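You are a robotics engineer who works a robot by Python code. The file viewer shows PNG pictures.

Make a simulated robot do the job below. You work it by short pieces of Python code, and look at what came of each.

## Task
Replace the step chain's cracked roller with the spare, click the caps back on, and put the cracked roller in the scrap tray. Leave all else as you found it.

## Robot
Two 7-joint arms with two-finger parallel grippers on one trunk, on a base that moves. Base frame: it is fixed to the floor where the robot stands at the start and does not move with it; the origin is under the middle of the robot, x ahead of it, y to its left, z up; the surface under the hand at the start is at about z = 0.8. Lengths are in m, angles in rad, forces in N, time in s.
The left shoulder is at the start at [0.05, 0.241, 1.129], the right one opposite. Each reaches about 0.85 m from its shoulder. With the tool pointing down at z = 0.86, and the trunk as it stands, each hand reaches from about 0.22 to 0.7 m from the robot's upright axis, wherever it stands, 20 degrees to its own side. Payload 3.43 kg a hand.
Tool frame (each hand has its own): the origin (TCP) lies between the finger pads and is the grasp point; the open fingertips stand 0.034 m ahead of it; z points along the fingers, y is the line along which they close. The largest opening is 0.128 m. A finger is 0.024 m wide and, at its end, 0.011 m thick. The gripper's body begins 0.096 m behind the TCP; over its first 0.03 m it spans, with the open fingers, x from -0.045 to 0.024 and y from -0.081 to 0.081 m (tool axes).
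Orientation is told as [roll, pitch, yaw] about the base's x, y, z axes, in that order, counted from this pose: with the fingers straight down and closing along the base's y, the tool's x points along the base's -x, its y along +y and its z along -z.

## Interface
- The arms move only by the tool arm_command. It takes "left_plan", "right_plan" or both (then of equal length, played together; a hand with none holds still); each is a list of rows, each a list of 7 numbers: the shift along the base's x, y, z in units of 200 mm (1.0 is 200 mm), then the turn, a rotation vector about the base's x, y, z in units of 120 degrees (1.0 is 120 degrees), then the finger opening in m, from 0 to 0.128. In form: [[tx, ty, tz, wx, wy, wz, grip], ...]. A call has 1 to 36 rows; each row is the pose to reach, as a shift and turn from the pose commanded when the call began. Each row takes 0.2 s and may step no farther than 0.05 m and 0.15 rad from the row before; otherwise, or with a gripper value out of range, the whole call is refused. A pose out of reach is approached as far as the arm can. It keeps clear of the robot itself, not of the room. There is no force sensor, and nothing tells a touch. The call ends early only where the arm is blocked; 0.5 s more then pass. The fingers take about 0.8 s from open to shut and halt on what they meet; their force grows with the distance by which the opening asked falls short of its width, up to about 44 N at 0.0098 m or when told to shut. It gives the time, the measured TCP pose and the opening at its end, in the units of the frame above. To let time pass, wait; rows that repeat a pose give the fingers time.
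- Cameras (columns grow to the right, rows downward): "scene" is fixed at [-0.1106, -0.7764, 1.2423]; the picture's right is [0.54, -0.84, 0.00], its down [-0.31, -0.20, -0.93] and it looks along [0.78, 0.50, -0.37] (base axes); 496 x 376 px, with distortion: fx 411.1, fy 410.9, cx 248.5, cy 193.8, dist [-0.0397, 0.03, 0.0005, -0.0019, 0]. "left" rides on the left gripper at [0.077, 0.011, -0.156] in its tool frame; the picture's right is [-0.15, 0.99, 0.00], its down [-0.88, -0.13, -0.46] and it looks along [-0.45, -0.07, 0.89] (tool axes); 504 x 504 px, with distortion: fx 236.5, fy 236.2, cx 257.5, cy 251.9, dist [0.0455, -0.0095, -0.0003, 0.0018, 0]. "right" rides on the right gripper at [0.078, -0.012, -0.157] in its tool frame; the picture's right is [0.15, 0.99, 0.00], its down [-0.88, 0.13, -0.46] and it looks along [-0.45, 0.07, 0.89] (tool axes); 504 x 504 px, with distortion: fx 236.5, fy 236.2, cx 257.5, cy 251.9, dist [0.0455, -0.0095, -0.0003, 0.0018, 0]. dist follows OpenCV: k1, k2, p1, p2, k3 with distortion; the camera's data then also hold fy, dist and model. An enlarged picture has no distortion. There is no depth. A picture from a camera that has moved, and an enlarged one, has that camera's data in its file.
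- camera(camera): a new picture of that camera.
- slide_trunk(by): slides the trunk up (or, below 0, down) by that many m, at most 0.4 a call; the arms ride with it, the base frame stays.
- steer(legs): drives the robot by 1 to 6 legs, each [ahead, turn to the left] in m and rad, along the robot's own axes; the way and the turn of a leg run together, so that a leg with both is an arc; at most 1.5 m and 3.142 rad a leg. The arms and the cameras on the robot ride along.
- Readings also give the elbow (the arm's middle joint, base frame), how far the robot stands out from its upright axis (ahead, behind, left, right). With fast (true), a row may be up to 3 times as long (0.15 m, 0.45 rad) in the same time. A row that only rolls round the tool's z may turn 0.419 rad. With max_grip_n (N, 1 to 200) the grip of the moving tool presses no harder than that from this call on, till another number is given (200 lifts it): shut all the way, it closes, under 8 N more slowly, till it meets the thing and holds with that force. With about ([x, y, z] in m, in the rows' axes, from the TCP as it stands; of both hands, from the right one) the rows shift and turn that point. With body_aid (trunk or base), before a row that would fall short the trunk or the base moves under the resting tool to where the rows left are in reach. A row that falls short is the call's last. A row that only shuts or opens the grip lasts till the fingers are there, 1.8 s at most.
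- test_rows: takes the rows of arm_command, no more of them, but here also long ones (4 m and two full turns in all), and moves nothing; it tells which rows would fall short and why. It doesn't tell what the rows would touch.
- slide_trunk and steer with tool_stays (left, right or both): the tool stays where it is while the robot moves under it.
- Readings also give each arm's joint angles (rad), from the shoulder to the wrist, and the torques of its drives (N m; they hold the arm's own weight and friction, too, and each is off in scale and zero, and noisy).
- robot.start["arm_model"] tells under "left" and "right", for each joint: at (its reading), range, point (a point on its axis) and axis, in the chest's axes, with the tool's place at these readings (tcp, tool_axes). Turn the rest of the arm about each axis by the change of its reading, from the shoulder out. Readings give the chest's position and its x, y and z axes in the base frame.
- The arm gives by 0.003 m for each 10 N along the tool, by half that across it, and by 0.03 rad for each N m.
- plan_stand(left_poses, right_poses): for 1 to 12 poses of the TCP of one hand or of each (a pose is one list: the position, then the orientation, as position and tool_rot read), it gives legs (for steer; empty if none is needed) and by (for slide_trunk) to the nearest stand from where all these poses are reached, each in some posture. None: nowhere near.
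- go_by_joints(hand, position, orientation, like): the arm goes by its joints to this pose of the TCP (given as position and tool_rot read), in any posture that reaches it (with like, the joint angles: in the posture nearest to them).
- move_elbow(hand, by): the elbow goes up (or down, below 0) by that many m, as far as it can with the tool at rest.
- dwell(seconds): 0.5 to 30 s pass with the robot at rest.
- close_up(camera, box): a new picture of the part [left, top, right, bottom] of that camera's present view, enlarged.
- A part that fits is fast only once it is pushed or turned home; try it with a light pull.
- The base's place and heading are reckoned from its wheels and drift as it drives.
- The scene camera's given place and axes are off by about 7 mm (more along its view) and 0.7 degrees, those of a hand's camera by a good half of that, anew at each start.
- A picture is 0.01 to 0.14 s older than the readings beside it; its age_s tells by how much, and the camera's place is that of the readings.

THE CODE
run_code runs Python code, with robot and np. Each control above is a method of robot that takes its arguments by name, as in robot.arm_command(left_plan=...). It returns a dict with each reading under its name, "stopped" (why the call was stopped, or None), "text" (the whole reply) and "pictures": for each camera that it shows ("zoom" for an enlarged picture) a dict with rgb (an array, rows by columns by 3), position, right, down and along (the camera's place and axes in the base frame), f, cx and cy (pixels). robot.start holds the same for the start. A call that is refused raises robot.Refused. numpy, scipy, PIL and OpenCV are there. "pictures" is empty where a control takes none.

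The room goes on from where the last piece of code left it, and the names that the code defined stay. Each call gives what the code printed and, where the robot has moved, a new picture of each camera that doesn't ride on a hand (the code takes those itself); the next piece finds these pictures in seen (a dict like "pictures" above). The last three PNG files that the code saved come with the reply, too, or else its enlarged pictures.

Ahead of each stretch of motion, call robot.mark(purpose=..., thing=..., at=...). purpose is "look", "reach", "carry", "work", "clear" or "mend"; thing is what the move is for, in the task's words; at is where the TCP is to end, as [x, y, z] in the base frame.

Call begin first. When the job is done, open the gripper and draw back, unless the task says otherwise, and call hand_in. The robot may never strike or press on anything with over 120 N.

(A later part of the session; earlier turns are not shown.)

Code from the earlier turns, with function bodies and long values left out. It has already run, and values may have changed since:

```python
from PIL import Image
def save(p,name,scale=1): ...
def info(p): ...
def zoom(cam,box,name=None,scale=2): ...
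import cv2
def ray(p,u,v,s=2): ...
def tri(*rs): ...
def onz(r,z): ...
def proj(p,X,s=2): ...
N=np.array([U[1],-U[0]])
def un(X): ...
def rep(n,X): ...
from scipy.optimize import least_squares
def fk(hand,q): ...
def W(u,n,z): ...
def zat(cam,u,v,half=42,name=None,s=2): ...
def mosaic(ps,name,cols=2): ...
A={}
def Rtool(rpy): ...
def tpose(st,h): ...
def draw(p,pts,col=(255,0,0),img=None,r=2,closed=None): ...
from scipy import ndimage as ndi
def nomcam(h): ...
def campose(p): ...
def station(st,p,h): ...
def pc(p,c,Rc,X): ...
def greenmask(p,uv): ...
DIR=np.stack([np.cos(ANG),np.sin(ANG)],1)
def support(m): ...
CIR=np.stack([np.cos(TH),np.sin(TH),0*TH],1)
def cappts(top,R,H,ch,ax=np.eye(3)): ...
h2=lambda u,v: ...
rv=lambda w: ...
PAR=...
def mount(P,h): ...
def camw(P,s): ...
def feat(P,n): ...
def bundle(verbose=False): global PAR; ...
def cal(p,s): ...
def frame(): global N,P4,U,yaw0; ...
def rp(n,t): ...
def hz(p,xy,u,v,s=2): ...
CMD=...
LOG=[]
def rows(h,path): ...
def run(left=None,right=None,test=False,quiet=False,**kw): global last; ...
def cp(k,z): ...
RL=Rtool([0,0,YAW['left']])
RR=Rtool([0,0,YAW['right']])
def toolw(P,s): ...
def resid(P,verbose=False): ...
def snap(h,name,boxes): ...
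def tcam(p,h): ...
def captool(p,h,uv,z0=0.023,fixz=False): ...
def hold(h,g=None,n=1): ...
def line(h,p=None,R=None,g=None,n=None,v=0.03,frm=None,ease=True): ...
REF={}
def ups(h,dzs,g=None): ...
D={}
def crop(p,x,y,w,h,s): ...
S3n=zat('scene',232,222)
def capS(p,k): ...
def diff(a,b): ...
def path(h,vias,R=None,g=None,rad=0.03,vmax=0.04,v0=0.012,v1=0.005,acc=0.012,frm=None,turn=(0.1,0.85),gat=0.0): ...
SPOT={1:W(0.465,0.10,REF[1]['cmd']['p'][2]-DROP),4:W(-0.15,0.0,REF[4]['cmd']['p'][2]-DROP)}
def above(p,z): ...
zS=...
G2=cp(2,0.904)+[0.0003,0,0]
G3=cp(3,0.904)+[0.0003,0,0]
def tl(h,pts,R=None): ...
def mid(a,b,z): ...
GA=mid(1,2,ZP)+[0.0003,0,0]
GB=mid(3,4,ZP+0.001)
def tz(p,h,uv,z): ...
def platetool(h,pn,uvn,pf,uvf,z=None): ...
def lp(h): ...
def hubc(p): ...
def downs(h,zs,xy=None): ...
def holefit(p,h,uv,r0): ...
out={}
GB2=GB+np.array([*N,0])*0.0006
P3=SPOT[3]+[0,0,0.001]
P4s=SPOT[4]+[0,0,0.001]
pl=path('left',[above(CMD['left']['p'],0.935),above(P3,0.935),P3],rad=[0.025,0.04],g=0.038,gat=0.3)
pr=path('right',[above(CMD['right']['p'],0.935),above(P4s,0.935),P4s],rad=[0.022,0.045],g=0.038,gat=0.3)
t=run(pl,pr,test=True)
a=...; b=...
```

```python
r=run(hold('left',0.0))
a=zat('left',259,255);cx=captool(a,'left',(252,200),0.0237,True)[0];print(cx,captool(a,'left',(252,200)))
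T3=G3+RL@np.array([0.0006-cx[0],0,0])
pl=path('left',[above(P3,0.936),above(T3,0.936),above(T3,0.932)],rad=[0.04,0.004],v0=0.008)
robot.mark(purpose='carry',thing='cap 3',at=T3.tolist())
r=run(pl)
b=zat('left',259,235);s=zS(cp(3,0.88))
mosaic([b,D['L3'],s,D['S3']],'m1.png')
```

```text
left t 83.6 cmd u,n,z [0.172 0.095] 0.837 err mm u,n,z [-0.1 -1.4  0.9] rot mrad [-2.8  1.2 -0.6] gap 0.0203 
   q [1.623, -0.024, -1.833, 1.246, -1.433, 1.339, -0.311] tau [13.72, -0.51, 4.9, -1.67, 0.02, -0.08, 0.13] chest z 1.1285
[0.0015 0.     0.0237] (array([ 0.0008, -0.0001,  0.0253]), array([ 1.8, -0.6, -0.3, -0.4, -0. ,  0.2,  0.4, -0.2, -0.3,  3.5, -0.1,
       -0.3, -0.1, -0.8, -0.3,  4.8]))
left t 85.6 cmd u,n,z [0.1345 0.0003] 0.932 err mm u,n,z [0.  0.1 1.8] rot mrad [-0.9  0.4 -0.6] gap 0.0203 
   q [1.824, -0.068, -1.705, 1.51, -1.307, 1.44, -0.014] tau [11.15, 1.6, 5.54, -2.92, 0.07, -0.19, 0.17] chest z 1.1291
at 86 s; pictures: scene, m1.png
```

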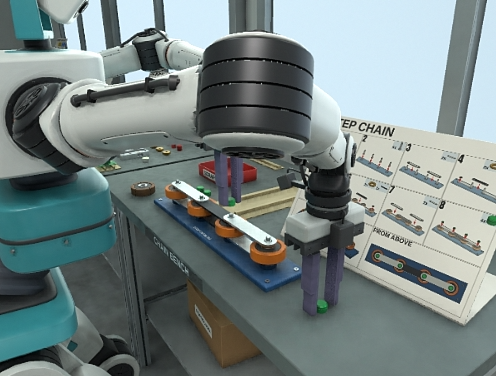

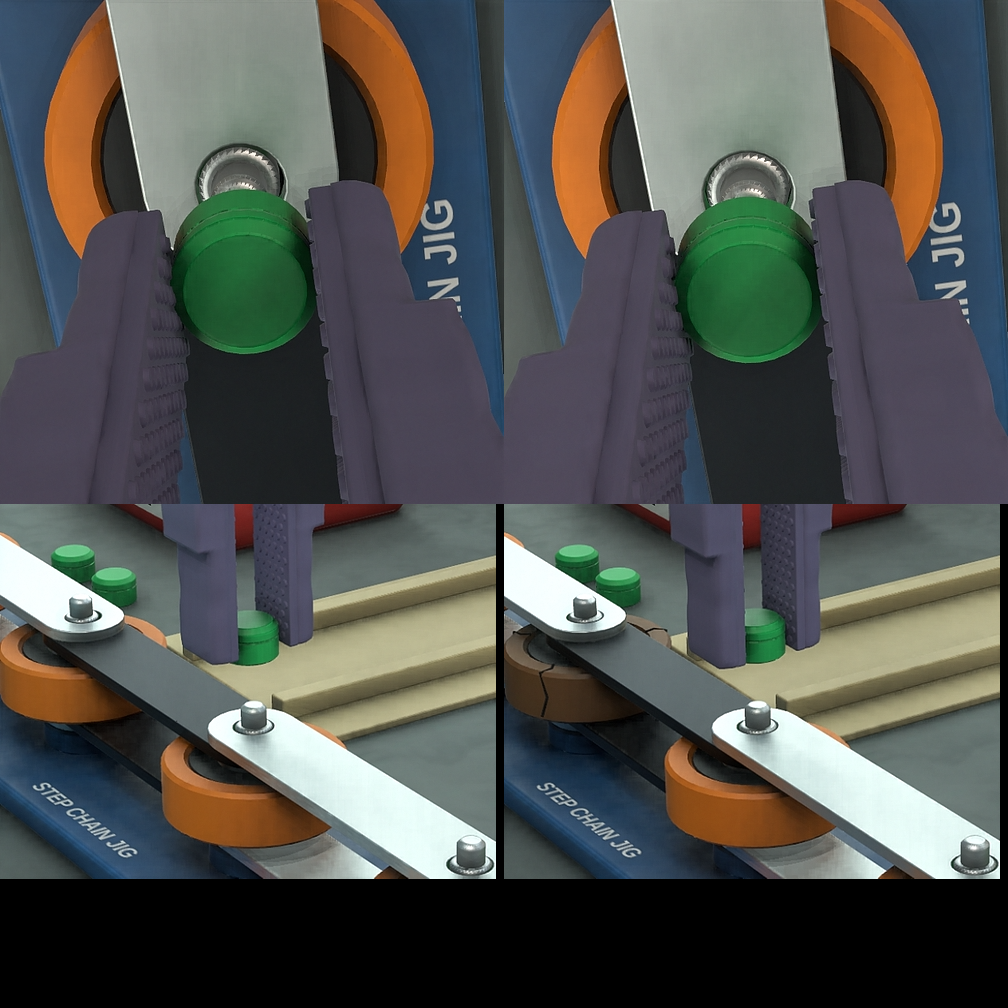

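```python
def ring(p,h,ctr,r,z,img=None,col=(255,0,0)):
    return draw(tcam(p,h),np.array([ctr[0],ctr[1],z])+CIR*r,col,img,closed=True)
pin=tz(b,'left',(238,190),0.067);pin0=tz(D['L3'],'left',(243,196),0.0665);print(pin,pin0,captool(b,'left',(252,280),0.0245,True)[0],captool(D['L3'],'left',(252,280),0.0227,True)[0])
mosaic([cv2.resize(ring(b,'left',pin,0.0071,0.067)[110:310,140:340],None,fx=2.5,fy=2.5),cv2.resize(ring(D['L3'],'left',pin0,0.0071,0.0665)[110:310,140:340],None,fx=2.5,fy=2.5)],'m1.png')
```

```text
[ 0.001  -0.0009  0.067 ] [ 0.     -0.0002  0.0665] [ 0.0011 -0.      0.0245] [ 0.0006 -0.0001  0.0227]
at 86 s; pictures: m1.png
```

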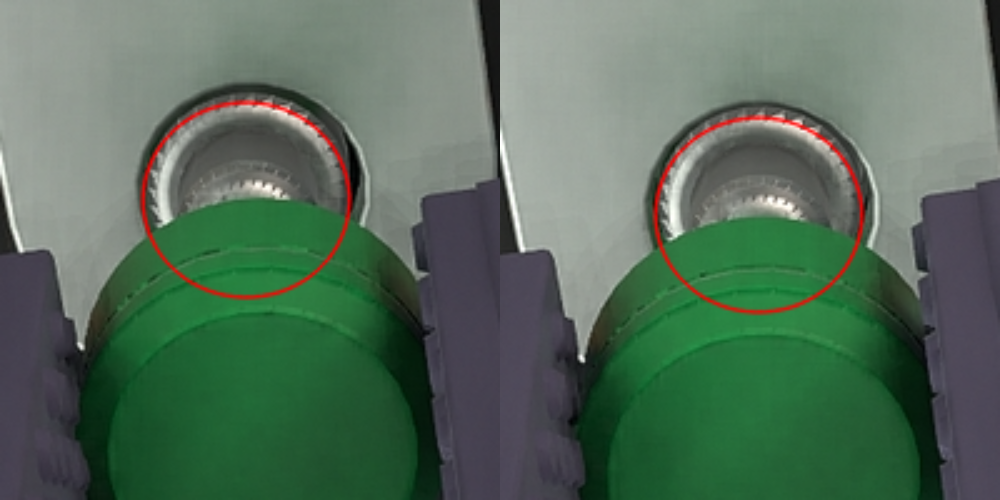

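```python
T3=T3+RL@np.array([0.0003,-0.0007,0])
robot.mark(purpose='carry',thing='cap 3',at=above(T3,0.906).tolist())
r=run(downs('left',[0.924,0.918,0.914,0.910,0.9065],T3))
s1=zS(cp(3,0.875),21);b1=zat('left',259,255)
if abs(r['left_position'][2]-0.9065)<0.003:
    robot.mark(purpose='work',thing='cap 3',at=above(T3,0.9045).tolist())
    r=run(downs('left',[0.904,0.9015,0.8995],T3))
s2=zS(cp(3,0.875),21);b2=zat('left',259,255)
mosaic([b1,b2,s1,s2],'m1.png')
```

```text
left t 86.9 cmd u,n,z [0.1342 0.001 ] 0.9065 err mm u,n,z [ 0.3 -1.   0.6] rot mrad [-3.4  4.7 -0.6] gap 0.0203 
   q [1.78, -0.07, -1.742, 1.515, -1.347, 1.396, -0.01] tau [11.13, 2.21, 4.81, -2.1, -0.32, 0.22, 0.14] chest z 1.129
left t 88.0 cmd u,n,z [0.1342 0.001 ] 0.8995 err mm u,n,z [-1.8 -0.4  6.5] rot mrad [-4.4  5.1 -0.6] gap 0.0203 
   q [1.775, -0.072, -1.745, 1.513, -1.351, 1.395, -0.01] tau [8.21, 1.11, 1.71, -2.0, -0.47, 0.05, 0.2] chest z 1.1302
at 88 s; pictures: scene, m1.png
```

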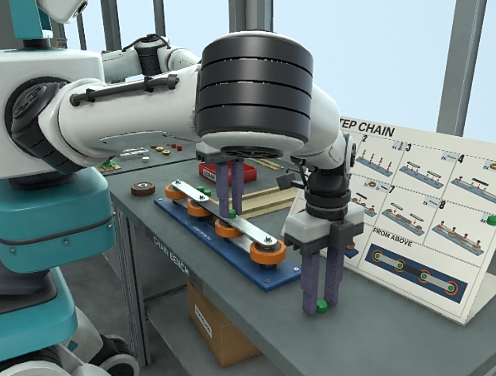

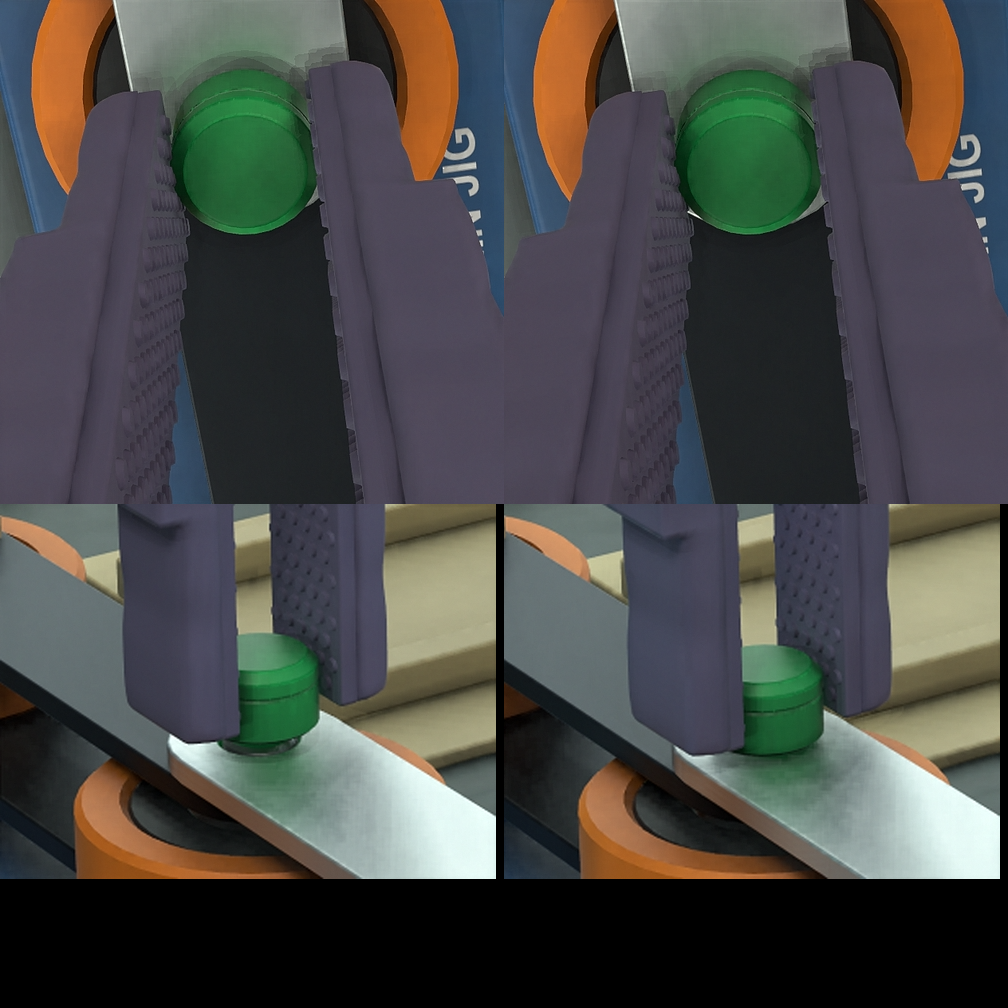

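```python
def capZ(p,k):
    c,R=camw(PAR,'S');uv=pc(p,c,R,cp(k,0.875))[0];sup=support(greenmask(p,uv))
    idx=[0,1,2,3,4,12,13,14,15]
    f=lambda x:((pc(p,c,R,cappts(cp(k,x[1])+x[0]*R[:,0],*PAR['capdim']))@DIR.T).max(0)-sup)[idx]
    s=least_squares(f,[0,0.881],x_scale=1e-3,loss='soft_l1');return np.round(s.x*1000,2),np.round(s.fun,1)
print('orig',capZ(A['S3'],3),'\nloose',capZ(S3n,3),'\nloose gripped',capZ(REF[3]['S'],3),'\ns1',capZ(s1,3),'\ns2',capZ(s2,3))
def force(h,q,dtau):
    p0,R0,_=fk(h,q);J=np.zeros((3,7))
    for i in range(7):
        d=np.array(q,float);d[i]+=1e-5;J[:,i]=(fk(h,d)[0]-p0)/1e-5
    return np.linalg.lstsq(J.T,np.array(dtau),rcond=None)[0]
print(force('left',LOG[-1][5],LOG[-1][6]-LOG[-2][6]))
```

```text
orig (array([ -0.31, 880.8 ]), array([-0.1,  0.1,  1.1, -0.5, -1.9, -0.5, -0.2,  0.1, -0.4])) 
loose (array([  0.06, 881.77]), array([-0.1, -0.1,  0.8, -0.2, -0.4, -0.1, -0.2,  0.3, -0.3])) 
loose gripped (array([  0.52, 881.57]), array([-1.1,  1.5,  1.9, -1.6, -2. ,  0.1, -1.5, -0.2,  0.1])) 
s1 (array([  0.38, 883.03]), array([-2. ,  1.8,  2.7, -0.6, -6.5,  0.2, -1.7,  0.4, -0.4])) 
s2 (array([  0.84, 879.76]), array([  0.8,   6. ,  -4.4, -14.6, -11.2,  -4. ,  -5.3,  -1.3,   0.6]))
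[  1.067   -1.423  -10.3895]
at 88 s; pictures: none, as the robot has not moved
```

```python
def capTop(p,k):
    c,R=camw(PAR,'S');uv=pc(p,c,R,cp(k,0.875))[0];m=greenmask(p,uv)
    a=np.asarray(p['rgb']).astype(float);g=(a[...,1]-a[...,0])/(a[...,1]+a[...,0]+20)
    m2=(g>0.16)&ndi.binary_dilation(m,iterations=int(p['f']/400));m2=ndi.binary_opening(m2,iterations=2)
    sup=support(m2);idx=[12,13,14,15,0]
    f=lambda x:((pc(p,c,R,cappts(cp(k,x[1])+x[0]*R[:,0],*PAR['capdim']))@DIR.T).max(0)-sup)[idx]
    s=least_squares(f,[0,0.881],x_scale=1e-3,loss='soft_l1');return np.round(s.x*1000,2),np.round(s.fun,1)
for n,p in [('orig',A['S3']),('loose',S3n),('loose gripped',REF[3]['S']),('s1',s1),('s2',s2)]: print(n,capTop(p,3))
r=run(downs('left',[0.8975,0.896,0.896,0.900,0.9042],T3))
s3=zS(cp(3,0.875),21);print(capTop(s3,3))
Image.fromarray(diff(s2,s3)).resize((992,750),Image.LANCZOS).save('d1.png')
mosaic([s2,s3],'m1.png')
```

```text
orig (array([ -0.28, 881.32]), array([-0.2,  0.1,  0.3, -0.3, -0. ]))
loose (array([  0.15, 882.21]), array([ 0. , -0.3,  0.6, -0.4,  0.1]))
loose gripped (array([  0.65, 882.31]), array([-0.1, -0.6,  0.6,  0.6, -0.8]))
s1 (array([  0.66, 883.33]), array([-0.3, -0.6,  1.1,  0.9, -2.6]))
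s2 (array([  0.71, 880.92]), array([-0.2, -0.9,  1.5,  0.8, -2. ]))
left t 89.1 cmd u,n,z [0.1342 0.001 ] 0.9042 err mm u,n,z [-1.8 -0.2  1.9] rot mrad [-3.4  4.7 -0.6] gap 0.0203 
   q [1.777, -0.072, -1.744, 1.515, -1.349, 1.396, -0.009] tau [11.38, 2.69, 4.8, -2.27, -0.41, 0.35, 0.16] chest z 1.1297
(array([  0.84, 880.91]), array([-0.3, -0.9,  2. ,  0.7, -2.3]))
at 89 s; pictures: scene, d1.png, m1.png
```

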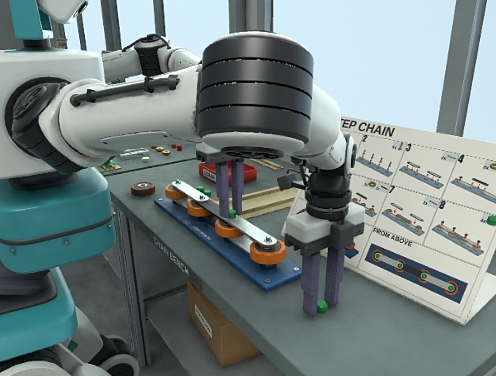

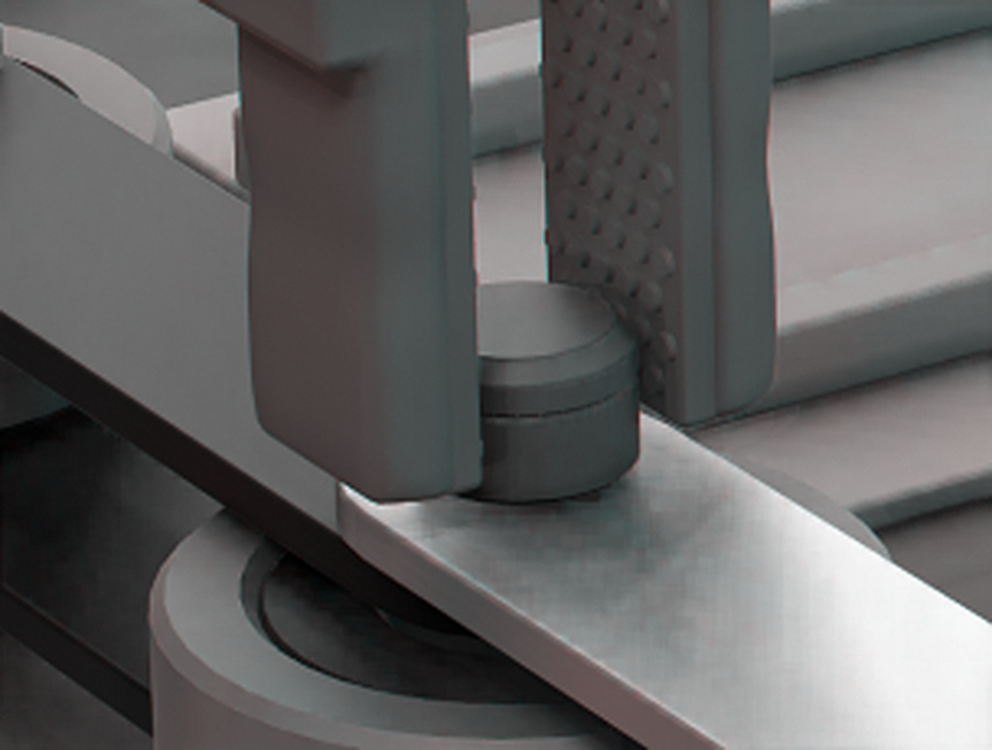

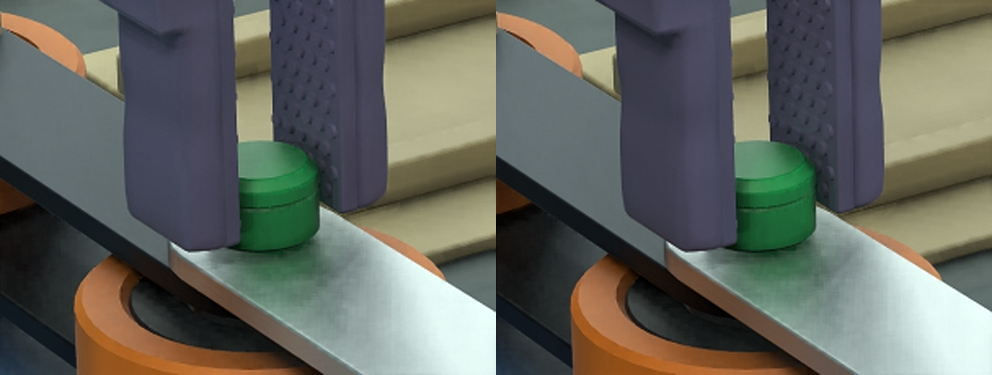

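```python
robot.mark(purpose='work',thing='cap 3',at=above(T3,0.908).tolist())
r=run(hold('left',0.0,2)+downs('left',[0.906,0.908],T3),max_grip_n=2)
s4=zS(cp(3,0.875),21);print(capTop(s4,3))
Image.fromarray(diff(s3,s4)).resize((992,750),Image.LANCZOS).save('d1.png')
mosaic([s3,s4],'m1.png')
```

```text
left t 90.4 cmd u,n,z [0.1342 0.001 ] 0.908 err mm u,n,z [ 0.8  0.1 -1. ] rot mrad [ 0.9 -0.4 -0.6] gap 0.0217 
   q [1.78, -0.072, -1.744, 1.515, -1.349, 1.4, -0.007] tau [12.84, 2.4, 6.69, -2.95, -0.11, 0.37, 0.15] chest z 1.1299
(array([  0.74, 881.48]), array([-0.4, -0.6,  2.1,  0.7, -3.9]))
at 90 s; pictures: scene, d1.png, m1.png
```

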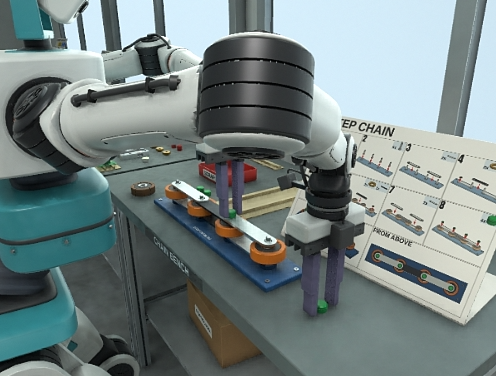

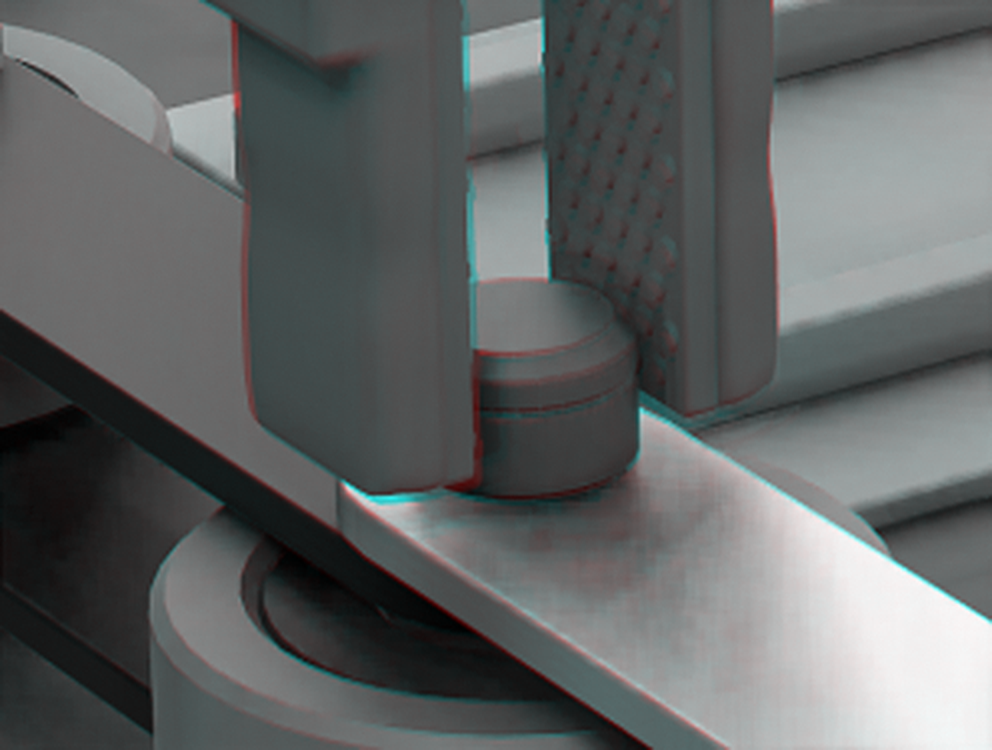

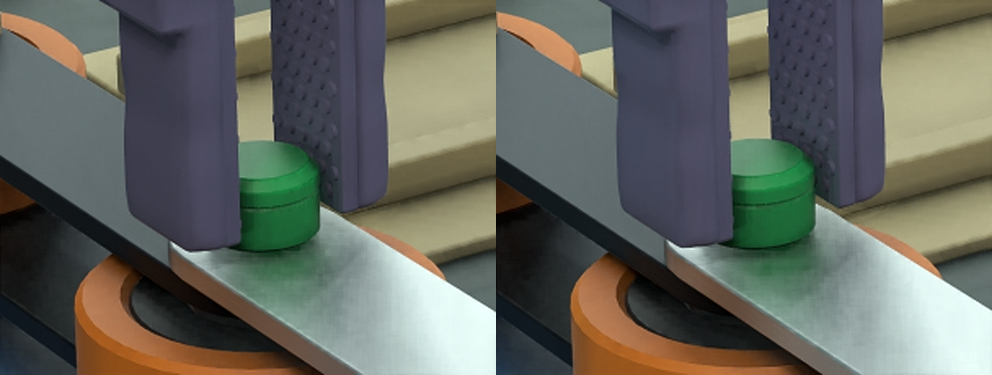

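```python
robot.mark(purpose='clear',thing='cap 3',at=CMD['left']['p'].tolist())
r=run(hold('left',0.038),max_grip_n=200)
P2=SPOT[2]+[0,0,0.0003]+RL@np.array([0.0003,0,0])
pl=path('left',[above(T3,0.94),above(P2,0.94),P2],rad=[0.018,0.045])
robot.mark(purpose='reach',thing='cap 2',at=P2.tolist())
r=run(pl)
a=zat('left',259,255);print(captool(a,'left',(252,200)))
S3b=zat('scene',232,222);print('cap3 now',capS(S3b,3),'orig',capS(A['S3'],3))
Image.fromarray(diff(A['S3'],S3b)).resize((992,750),Image.LANCZOS).save('d1.png')
mosaic([a,S3b],'m1.png')
```

```text
left t 90.9 cmd u,n,z [0.1342 0.001 ] 0.908 err mm u,n,z [ 0.7 -0.2  2. ] rot mrad [ 0.9 -0.4 -0.6] gap 0.0377 
   q [1.782, -0.072, -1.74, 1.511, -1.346, 1.403, -0.01] tau [11.24, 1.12, 5.16, -2.45, -0.03, -0.14, 0.17] chest z 1.1301
left t 94.0 cmd u,n,z [0.4247 0.1   ] 0.8368 err mm u,n,z [ 0.6  0.2 -1.3] rot mrad [ 1.7  1.5 -0.6] gap 0.0377 
   q [1.658, 0.709, -1.871, 1.716, -1.538, 1.323, -0.564] tau [11.96, -0.14, 5.2, -1.41, -0.05, -0.15, 0.23] chest z 1.1303
(array([ 0.0013, -0.0005,  0.023 ]), array([-0.5,  0.2,  0.4, -0.5, -0.3,  0.4,  0.4, -0.5, -0.4,  0.8,  0.2,
       -0.3,  0. , -0.2,  0. ,  0.4]))
cap3 now [  0.18 880.94] orig [ -0.11 880.85]
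at 94 s; pictures: scene, d1.png, m1.png
```

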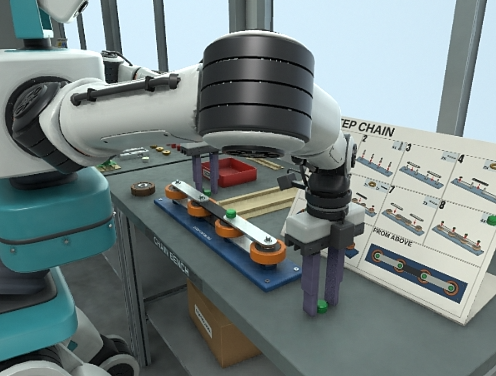

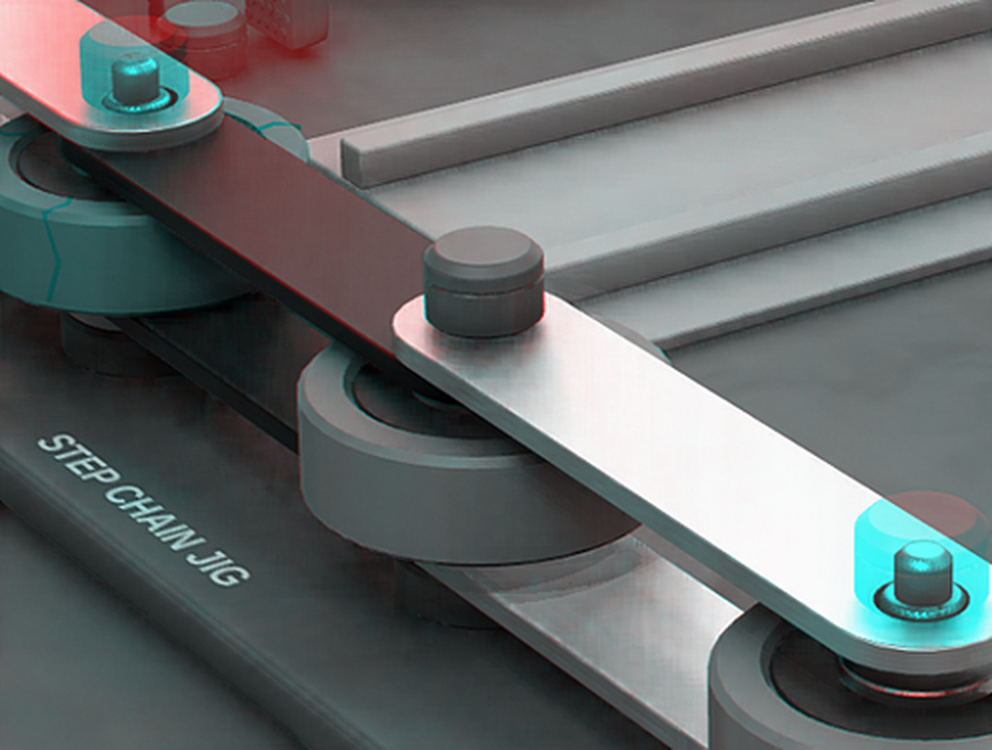

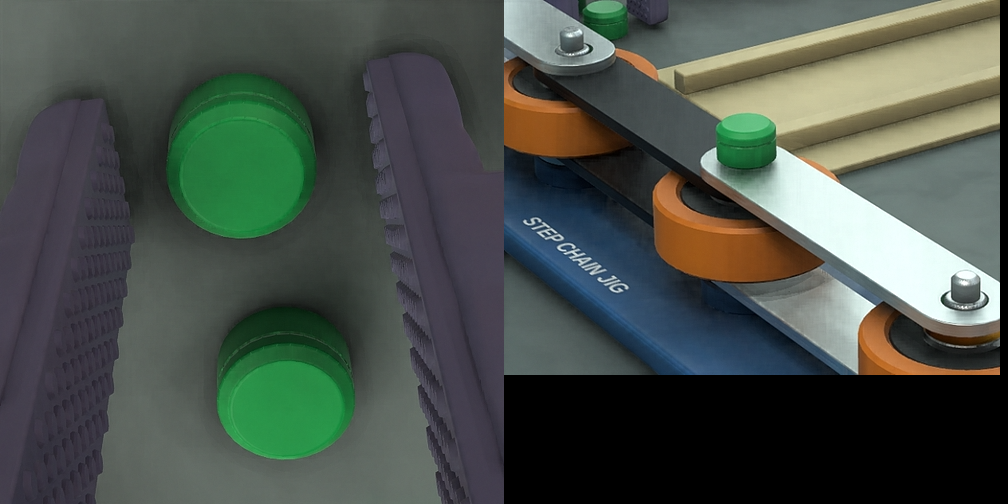

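```python
r=run(hold('left',0.0),hold('right',0.0))
a=zat('left',259,255);b=zat('right',257,245)
cl=captool(a,'left',(252,200),0.0233,True)[0];cr=captool(b,'right',(252,200),0.0245,True)[0];print(cl,cr)
T2=G2+RL@np.array([0.0006-cl[0],0,0]);T4=REF[4]['cmd']['p']+RR@np.array([-0.0002-cr[0],0.0004,0])
pl=path('left',[above(P2,0.936),above(T2,0.936),above(T2,0.932)],rad=[0.045,0.004],v0=0.008)
pr=path('right',[above(P4s,0.940),above(T4,0.940),above(T4,0.936)],rad=[0.045,0.004],v0=0.008)
t=run(pl,pr,test=True)
if 'every row is in reach' in t['text']:
    robot.mark(purpose='carry',thing='caps',at=T2.tolist())
    r=run(pl,pr)
    a=zat('left',259,235);b=zat('right',257,228)
    mosaic([crop(a,140,110,200,200,2.5),crop(b,165,110,200,200,2.5),crop(D['L'],140,110,200,200,2.5),crop(D['R'],165,110,200,200,2.5)],'m1.png')
```

```text
left t 94.7 cmd u,n,z [0.4247 0.1   ] 0.8368 err mm u,n,z [0.2 0.3 0.8] rot mrad [ 1.7  1.5 -0.6] gap 0.0204 
   q [1.66, 0.709, -1.869, 1.716, -1.538, 1.325, -0.564] tau [12.49, -0.41, 5.48, -1.08, 0.02, -0.08, 0.2] chest z 1.1303
right t 94.7 cmd u,n,z [-0.15 -0.  ] 0.838 err mm u,n,z [ 0.2 -0.2 -0.6] rot mrad [-0.9  0.4  1. ] gap 0.0205 
   q [-0.853, 1.915, 0.532, 1.998, -1.501, 1.164, -0.949] tau [7.82, 5.7, 6.12, -0.3, 0.02, -0.06, 0.0] chest z 1.1303
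[0.0012 0.     0.0233] [-0.0004  0.      0.0245]
10 rows: every row is in reach
left t 97.1 cmd u,n,z [0.2673 0.0003] 0.932 err mm u,n,z [-0.8 -0.5  1.7] rot mrad [ 2.6  1.1 -0.6] gap 0.0204 
   q [1.845, 0.358, -1.73, 1.902, -1.346, 1.433, -0.049] tau [10.75, 0.44, 5.3, -2.38, -0.11, -0.22, 0.16] chest z 1.1281
right t 97.1 cmd u,n,z [0.0002 0.0004] 0.936 err mm u,n,z [-1.  -0.8  0.3] rot mrad [-0.1  2.2  1. ] gap 0.0205 
   q [-0.785, 2.304, 0.787, 2.126, -1.204, 1.206, -0.569] tau [9.73, 2.55, 5.47, -1.61, 0.01, -0.12, -0.05] chest z 1.1281
at 97 s; pictures: scene, m1.png
```

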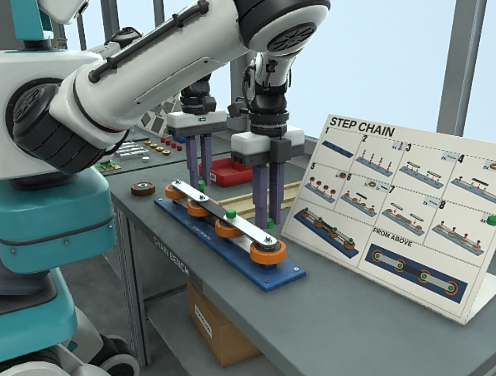

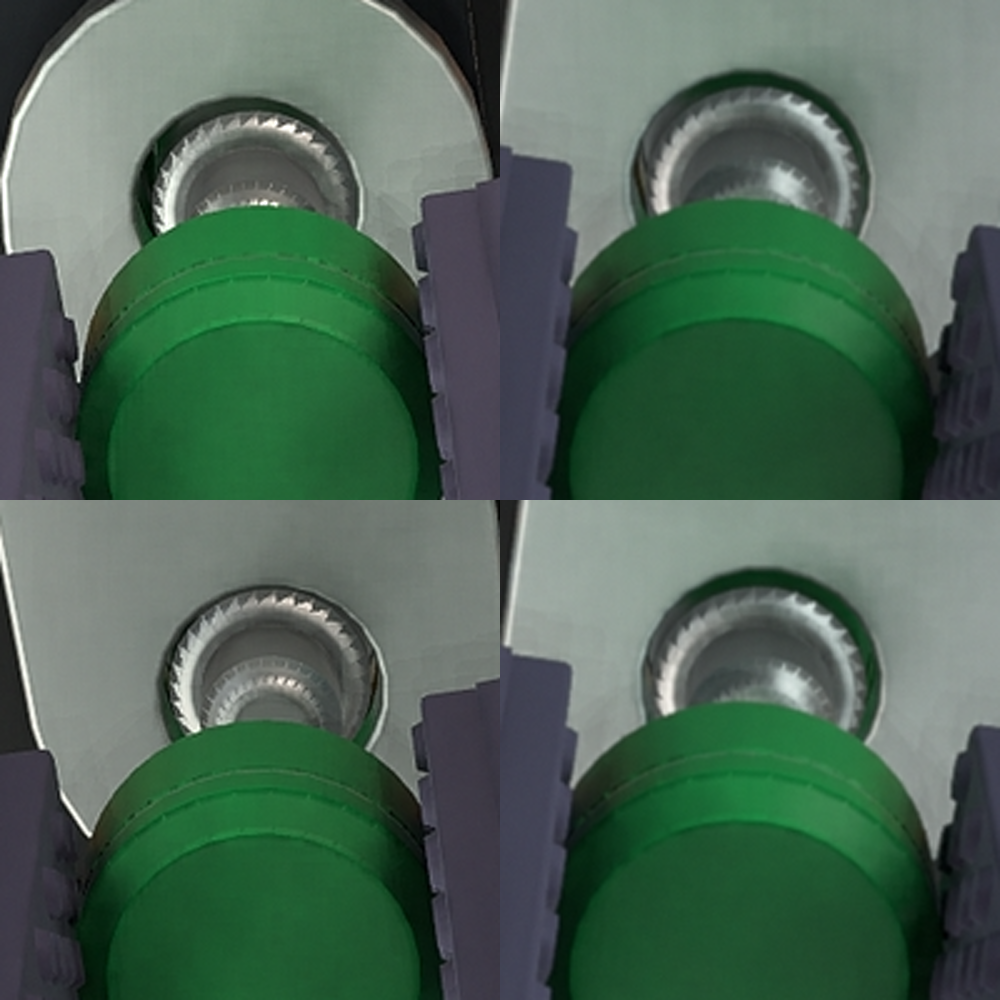

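```python
pin=tz(a,'left',(242.2,194),0.0665);print(pin)
T2=T2+RL@np.array([pin[0]-cl[0],pin[1],0])*0.8
robot.mark(purpose='carry',thing='caps',at=above(T2,0.905).tolist())
r=run(downs('left',[0.924,0.917,0.912,0.908,0.905],T2),downs('right',[0.927,0.919,0.914,0.910,0.907],T4))
ok=abs(r['left_position'][2]-0.905)<0.003 and abs(r['right_position'][2]-0.907)<0.003
s21=zS(cp(2,0.875),21);s41=zS(cp(4,0.875),21);print(capTop(s21,2),capTop(s41,4))
if ok:
    robot.mark(purpose='work',thing='caps',at=above(T2,0.9035).tolist())
    r=run(downs('left',[0.902,0.899,0.896,0.896,0.900,0.9032],T2),downs('right',[0.904,0.901,0.898,0.898,0.902,0.9052],T4))
s22=zS(cp(2,0.875),21);s42=zS(cp(4,0.875),21);print(capTop(s22,2),capTop(s42,4))
print('orig',capTop(A['S2'],2),capTop(A['S4'],4),capTop(REF[4]['S'],4))
mosaic([s21,s22,s41,s42],'m1.png')
```

```text
[ 0.0004 -0.0003  0.0665]
left t 98.5 cmd u,n,z [0.268  0.0006] 0.905 err mm u,n,z [-0.8 -0.1  1.3] rot mrad [ 1.7  1.5 -0.6] gap 0.0204 
   q [1.799, 0.356, -1.766, 1.911, -1.403, 1.393, -0.038] tau [10.95, 0.23, 5.04, -2.06, -0.09, 0.0, 0.23] chest z 1.1282
right t 98.5 cmd u,n,z [0.0002 0.0004] 0.907 err mm u,n,z [ 0.5 -0.3  1. ] rot mrad [ 1.1 -2.6  2. ] gap 0.0205 
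   q [-0.84, 2.316, 0.75, 2.136, -1.269, 1.134, -0.543] tau [8.88, 2.99, 4.69, -1.15, -0.03, 0.45, 0.03] chest z 1.1282
(array([  0.51, 883.02]), array([-0.1, -1.2,  1.1,  1.1, -2.5])) (array([  0.38, 882.15]), array([-0.3, -0.9,  1.8,  0.9, -6.3]))
left t 99.8 cmd u,n,z [0.268  0.0006] 0.9032 err mm u,n,z [-0.3 -1.3  1.5] rot mrad [ 0.2  3.2 -2.6] gap 0.0204 
   q [1.796, 0.356, -1.766, 1.909, -1.405, 1.393, -0.04] tau [11.76, 1.33, 4.2, -1.87, -0.25, 0.28, 0.18] chest z 1.1276
right t 99.8 cmd u,n,z [0.0002 0.0004] 0.9052 err mm u,n,z [0.3 0.4 1.5] rot mrad [ 0.3 -4.5  2. ] gap 0.0205 
   q [-0.84, 2.321, 0.747, 2.136, -1.271, 1.129, -0.541] tau [8.93, 2.22, 4.29, -0.79, 0.12, 0.58, -0.05] chest z 1.1276
(array([  0.44, 881.6 ]), array([-0.5, -0.4,  1.5,  0.6, -2.5])) (array([  0.04, 881.13]), array([-0.8, -0.2,  2. ,  0.5, -6.4]))
orig (array([ -0.25, 881.65]), array([ 0. , -0.1,  0.2, -0.3,  0.1])) (array([ -0.2 , 881.65]), array([-0.1, -0.2,  0.6, -0.1, -0.2])) (array([  0.18, 880.95]), array([-0.1, -1.3,  1.4,  1. , -2.9]))
at 100 s; pictures: scene, m1.png
```

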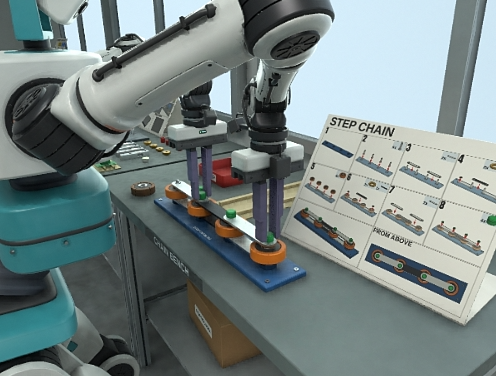

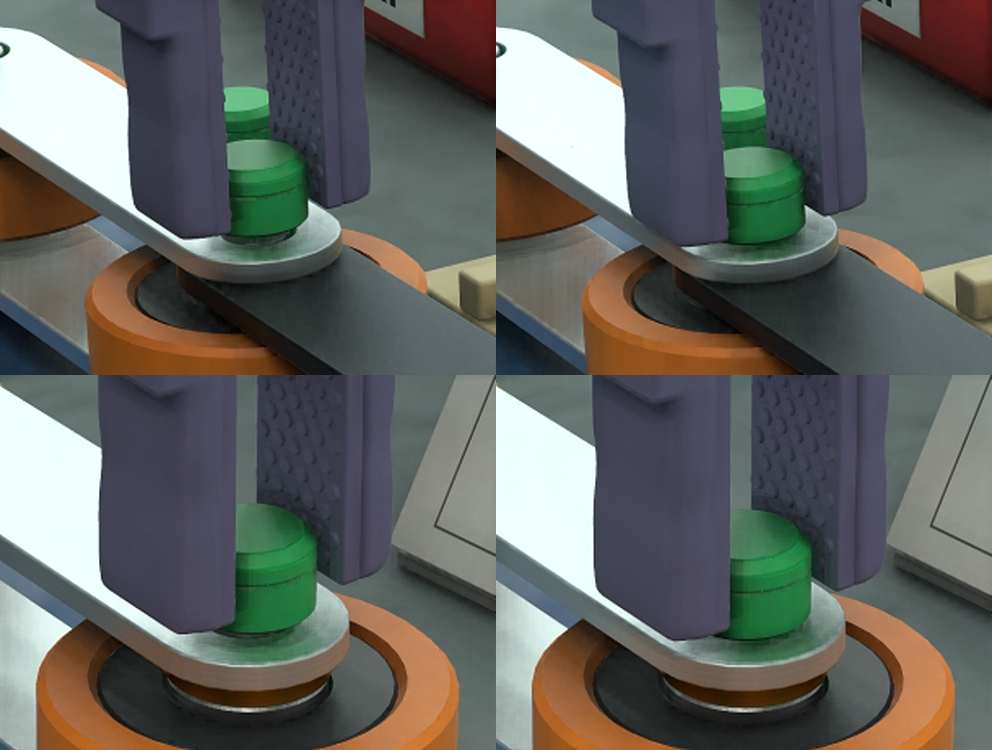

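```python
robot.mark(purpose='work',thing='caps',at=above(T2,0.9068).tolist())
r=run(hold('left',0.0,2)+downs('left',[0.905,0.9068],T2),hold('right',0.0,2)+downs('right',[0.907,0.9088],T4),max_grip_n=1.5)
s23=zS(cp(2,0.875),21);s43=zS(cp(4,0.875),21);print(capTop(s23,2),capTop(s43,4))
Image.fromarray(diff(s22,s23)).resize((992,750),Image.LANCZOS).save('d1.png')
Image.fromarray(diff(s42,s43)).resize((992,750),Image.LANCZOS).save('d2.png')
```

```text
left t 101.1 cmd u,n,z [0.268  0.0006] 0.9068 err mm u,n,z [ 1.2 -0.4 -1.6] rot mrad [ 1.9  4.6 -2.6] gap 0.0218 
   q [1.798, 0.358, -1.765, 1.911, -1.403, 1.396, -0.042] tau [12.07, 0.49, 6.3, -3.0, -0.21, 0.43, 0.24] chest z 1.128
right t 101.1 cmd u,n,z [0.0002 0.0004] 0.9088 err mm u,n,z [-0.3  0.1 -1.7] rot mrad [-0.1  2.2 -0. ] gap 0.0214 
   q [-0.838, 2.323, 0.745, 2.136, -1.267, 1.133, -0.541] tau [10.54, 3.1, 6.5, -2.07, -0.09, 0.17, 0.06] chest z 1.128
(array([  0.78, 881.47]), array([-1.1,  0. ,  1.6,  0.3, -1.8])) (array([  0.2 , 880.81]), array([-0.6, -0.4,  2.2,  0.6, -5.5]))
at 101 s; pictures: scene, d1.png, d2.png
```

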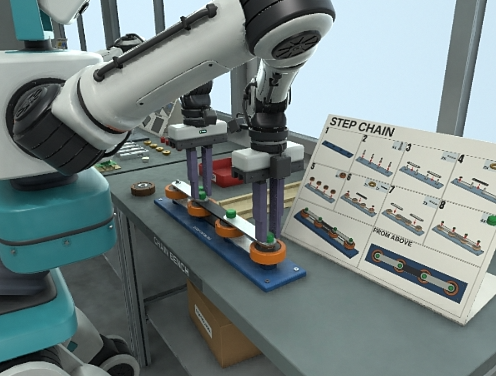

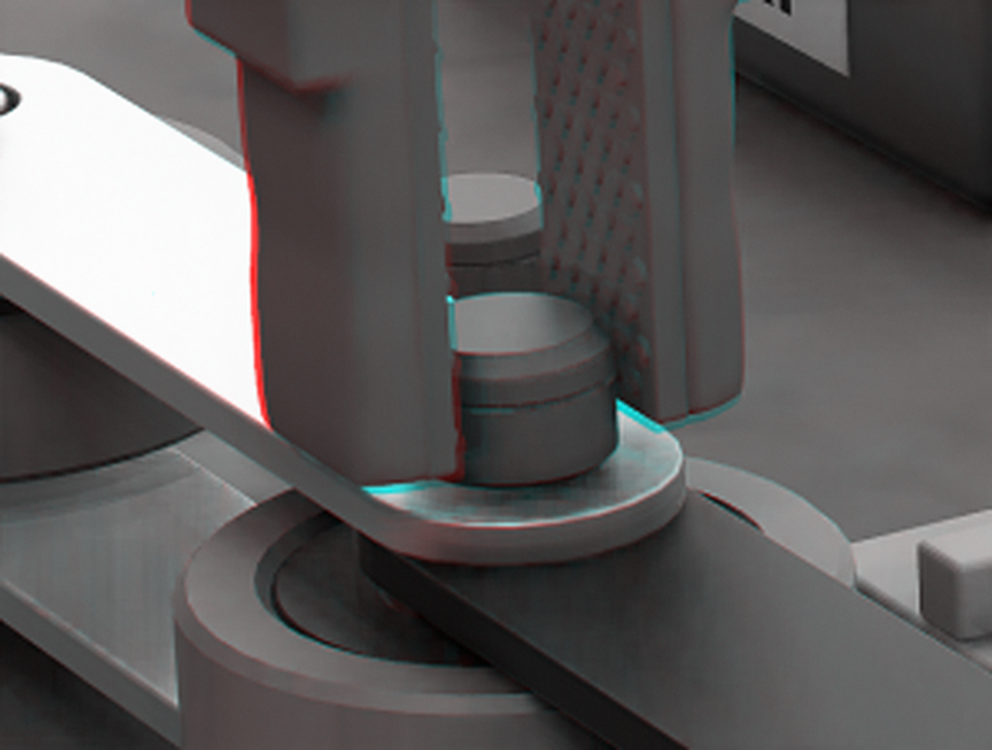

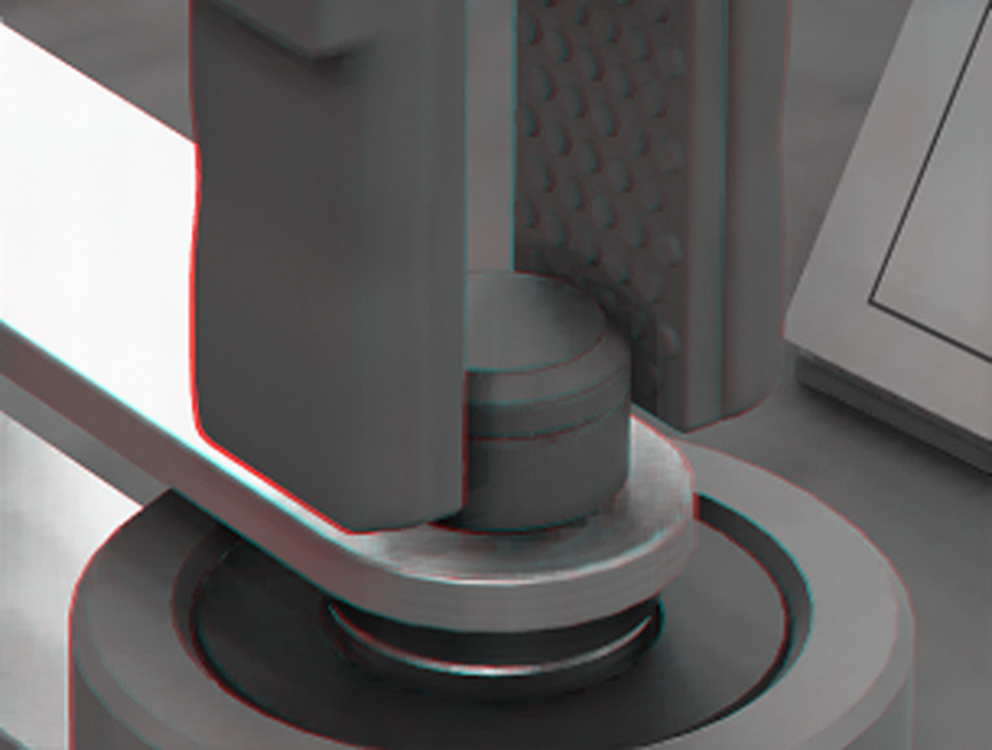

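```python
robot.mark(purpose='clear',thing='caps',at=CMD['left']['p'].tolist())
r=run(hold('left',0.038),hold('right',0.045),max_grip_n=200)
P1=SPOT[1]+[0,0,0.001]
pl=path('left',[above(T2,0.94),above(P1,0.94),P1],rad=[0.018,0.045])
HOME_R=W(-0.09,-0.01,1.03)
pr=path('right',[above(T4,0.97),HOME_R],rad=0.04,vmax=0.03,g=0.128,gat=0.3)
t=run(pl,pr,test=True)
if 'every row is in reach' in t['text']:
    robot.mark(purpose='reach',thing='cap 1',at=P1.tolist())
    r=run(pl,pr)
    a=zat('left',259,255);print(captool(a,'left',(252,200)))
    n2=zat('scene',205,205);n3=zat('scene',232,222);n4=zat('scene',270,255)
    for k,p in((2,n2),(3,n3),(4,n4)): print(k,capS(p,k),'orig',capS(A['S%d'%k],k))
    mosaic([a,n2,n3,n4],'m1.png')
```

```text
left t 101.8 cmd u,n,z [0.268  0.0006] 0.9068 err mm u,n,z [-0.3  1.4  1.3] rot mrad [ 1.9  4.6 -2.6] gap 0.0378 
   q [1.799, 0.358, -1.761, 1.908, -1.4, 1.4, -0.045] tau [11.48, -0.39, 4.77, -1.73, -0.05, -0.12, 0.24] chest z 1.1282
right t 101.8 cmd u,n,z [0.0002 0.0004] 0.9088 err mm u,n,z [ 0.3  0.2 -0.1] rot mrad [ 0.  0. -0.] gap 0.0455 
   q [-0.834, 2.321, 0.749, 2.135, -1.262, 1.136, -0.545] tau [9.65, 2.67, 5.48, -1.48, 0.02, -0.06, 0.02] chest z 1.1282
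12 rows: every row is in reach
left t 104.7 cmd u,n,z [0.465 0.1  ] 0.837 err mm u,n,z [-0.3  0.1  0.9] rot mrad [ 2.9  4.2 -3.6] gap 0.0378 
   q [1.679, 0.808, -1.881, 1.73, -1.529, 1.333, -0.656] tau [11.8, -0.81, 5.46, -0.96, -0.09, -0.21, 0.21] chest z 1.1291
right t 104.7 cmd u,n,z [-0.09 -0.01] 1.03 err mm u,n,z [-0.5 -1.5  0.3] rot mrad [-3. -2.  0.] gap 0.128 
   q [-0.508, 2.042, 0.785, 2.023, -1.11, 1.583, -0.841] tau [6.91, 6.49, 5.9, -2.2, 0.03, -0.07, 0.0] chest z 1.1291
(array([0.0006, 0.0006, 0.0244]), array([-0.3, -0.4,  0.6,  0.1, -0.4, -0. ,  0.5, -0.2, -0.7,  0.6,  0.4,
       -0.1, -0. , -0.6,  0.1,  0.6]))
2 [ -0.42 883.71] orig [ -0.16 880.93]
3 [  0.18 880.92] orig [ -0.11 880.85]
4 [ -0.24 880.77] orig [ -0.1  880.89]
at 105 s; pictures: scene, m1.png
```

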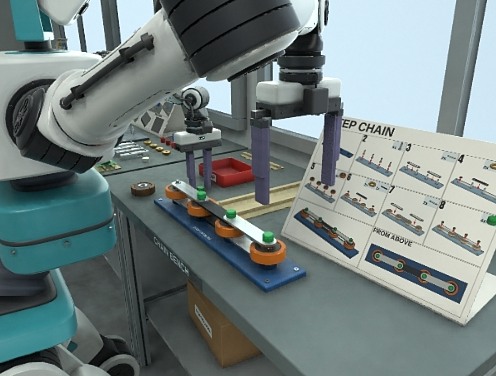

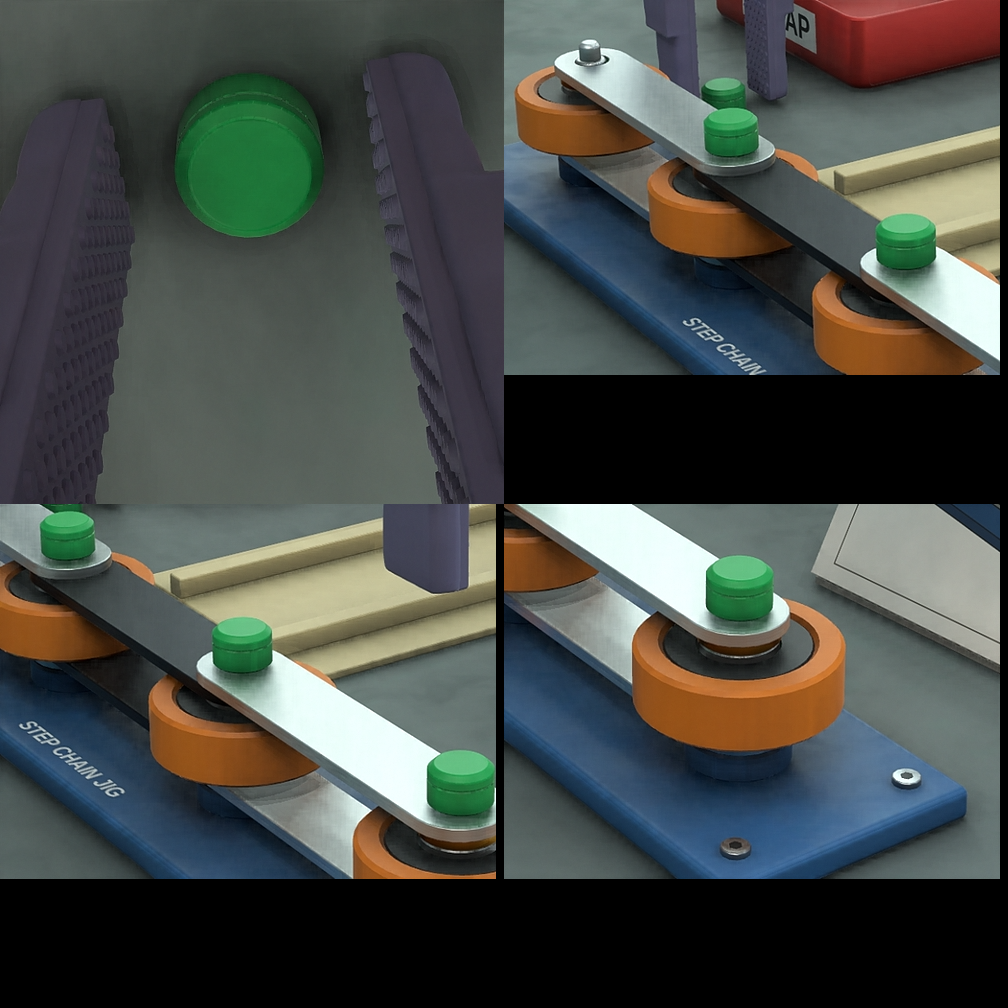

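```python
r=run(hold('left',0.0))
a=zat('left',259,255)
cl=captool(a,'left',(252,200),0.0238,True)[0];print(cl)
T1=REF[1]['cmd']['p']+RL@np.array([0.0004-cl[0],0,0])
pl=path('left',[above(P1,0.938),above(T1,0.938),above(T1,0.935)],rad=[0.035,0.003],v0=0.008)
robot.mark(purpose='carry',thing='cap 1',at=T1.tolist())
r=run(pl)
a=zat('left',259,235)
mosaic([crop(a,140,110,200,200,2.5),crop(D['L'],140,110,200,200,2.5)],'m1.png')
n2=zat('scene',205,205);print(capS(n2,2),'orig',capS(A['S2'],2))
```

```text
left t 105.4 cmd u,n,z [0.465 0.1  ] 0.837 err mm u,n,z [-0.5  0.   0.8] rot mrad [ 2.1  2.4 -3.6] gap 0.0207 
   q [1.679, 0.808, -1.881, 1.73, -1.531, 1.333, -0.654] tau [12.29, -0.51, 5.61, -1.08, -0.03, -0.08, 0.18] chest z 1.1291
[0.0007 0.0001 0.0238]
left t 107.7 cmd u,n,z [0.4006 0.0003] 0.935 err mm u,n,z [-0.9 -0.3  1.1] rot mrad [-1.1  2.6 -2.6] gap 0.0207 
   q [1.873, 0.803, -1.759, 2.115, -1.375, 1.492, -0.272] tau [9.46, 0.05, 4.9, -2.43, 0.07, -0.07, 0.11] chest z 1.1296
[ -0.09 881.04] orig [ -0.16 880.93]
at 108 s; pictures: scene, m1.png
```

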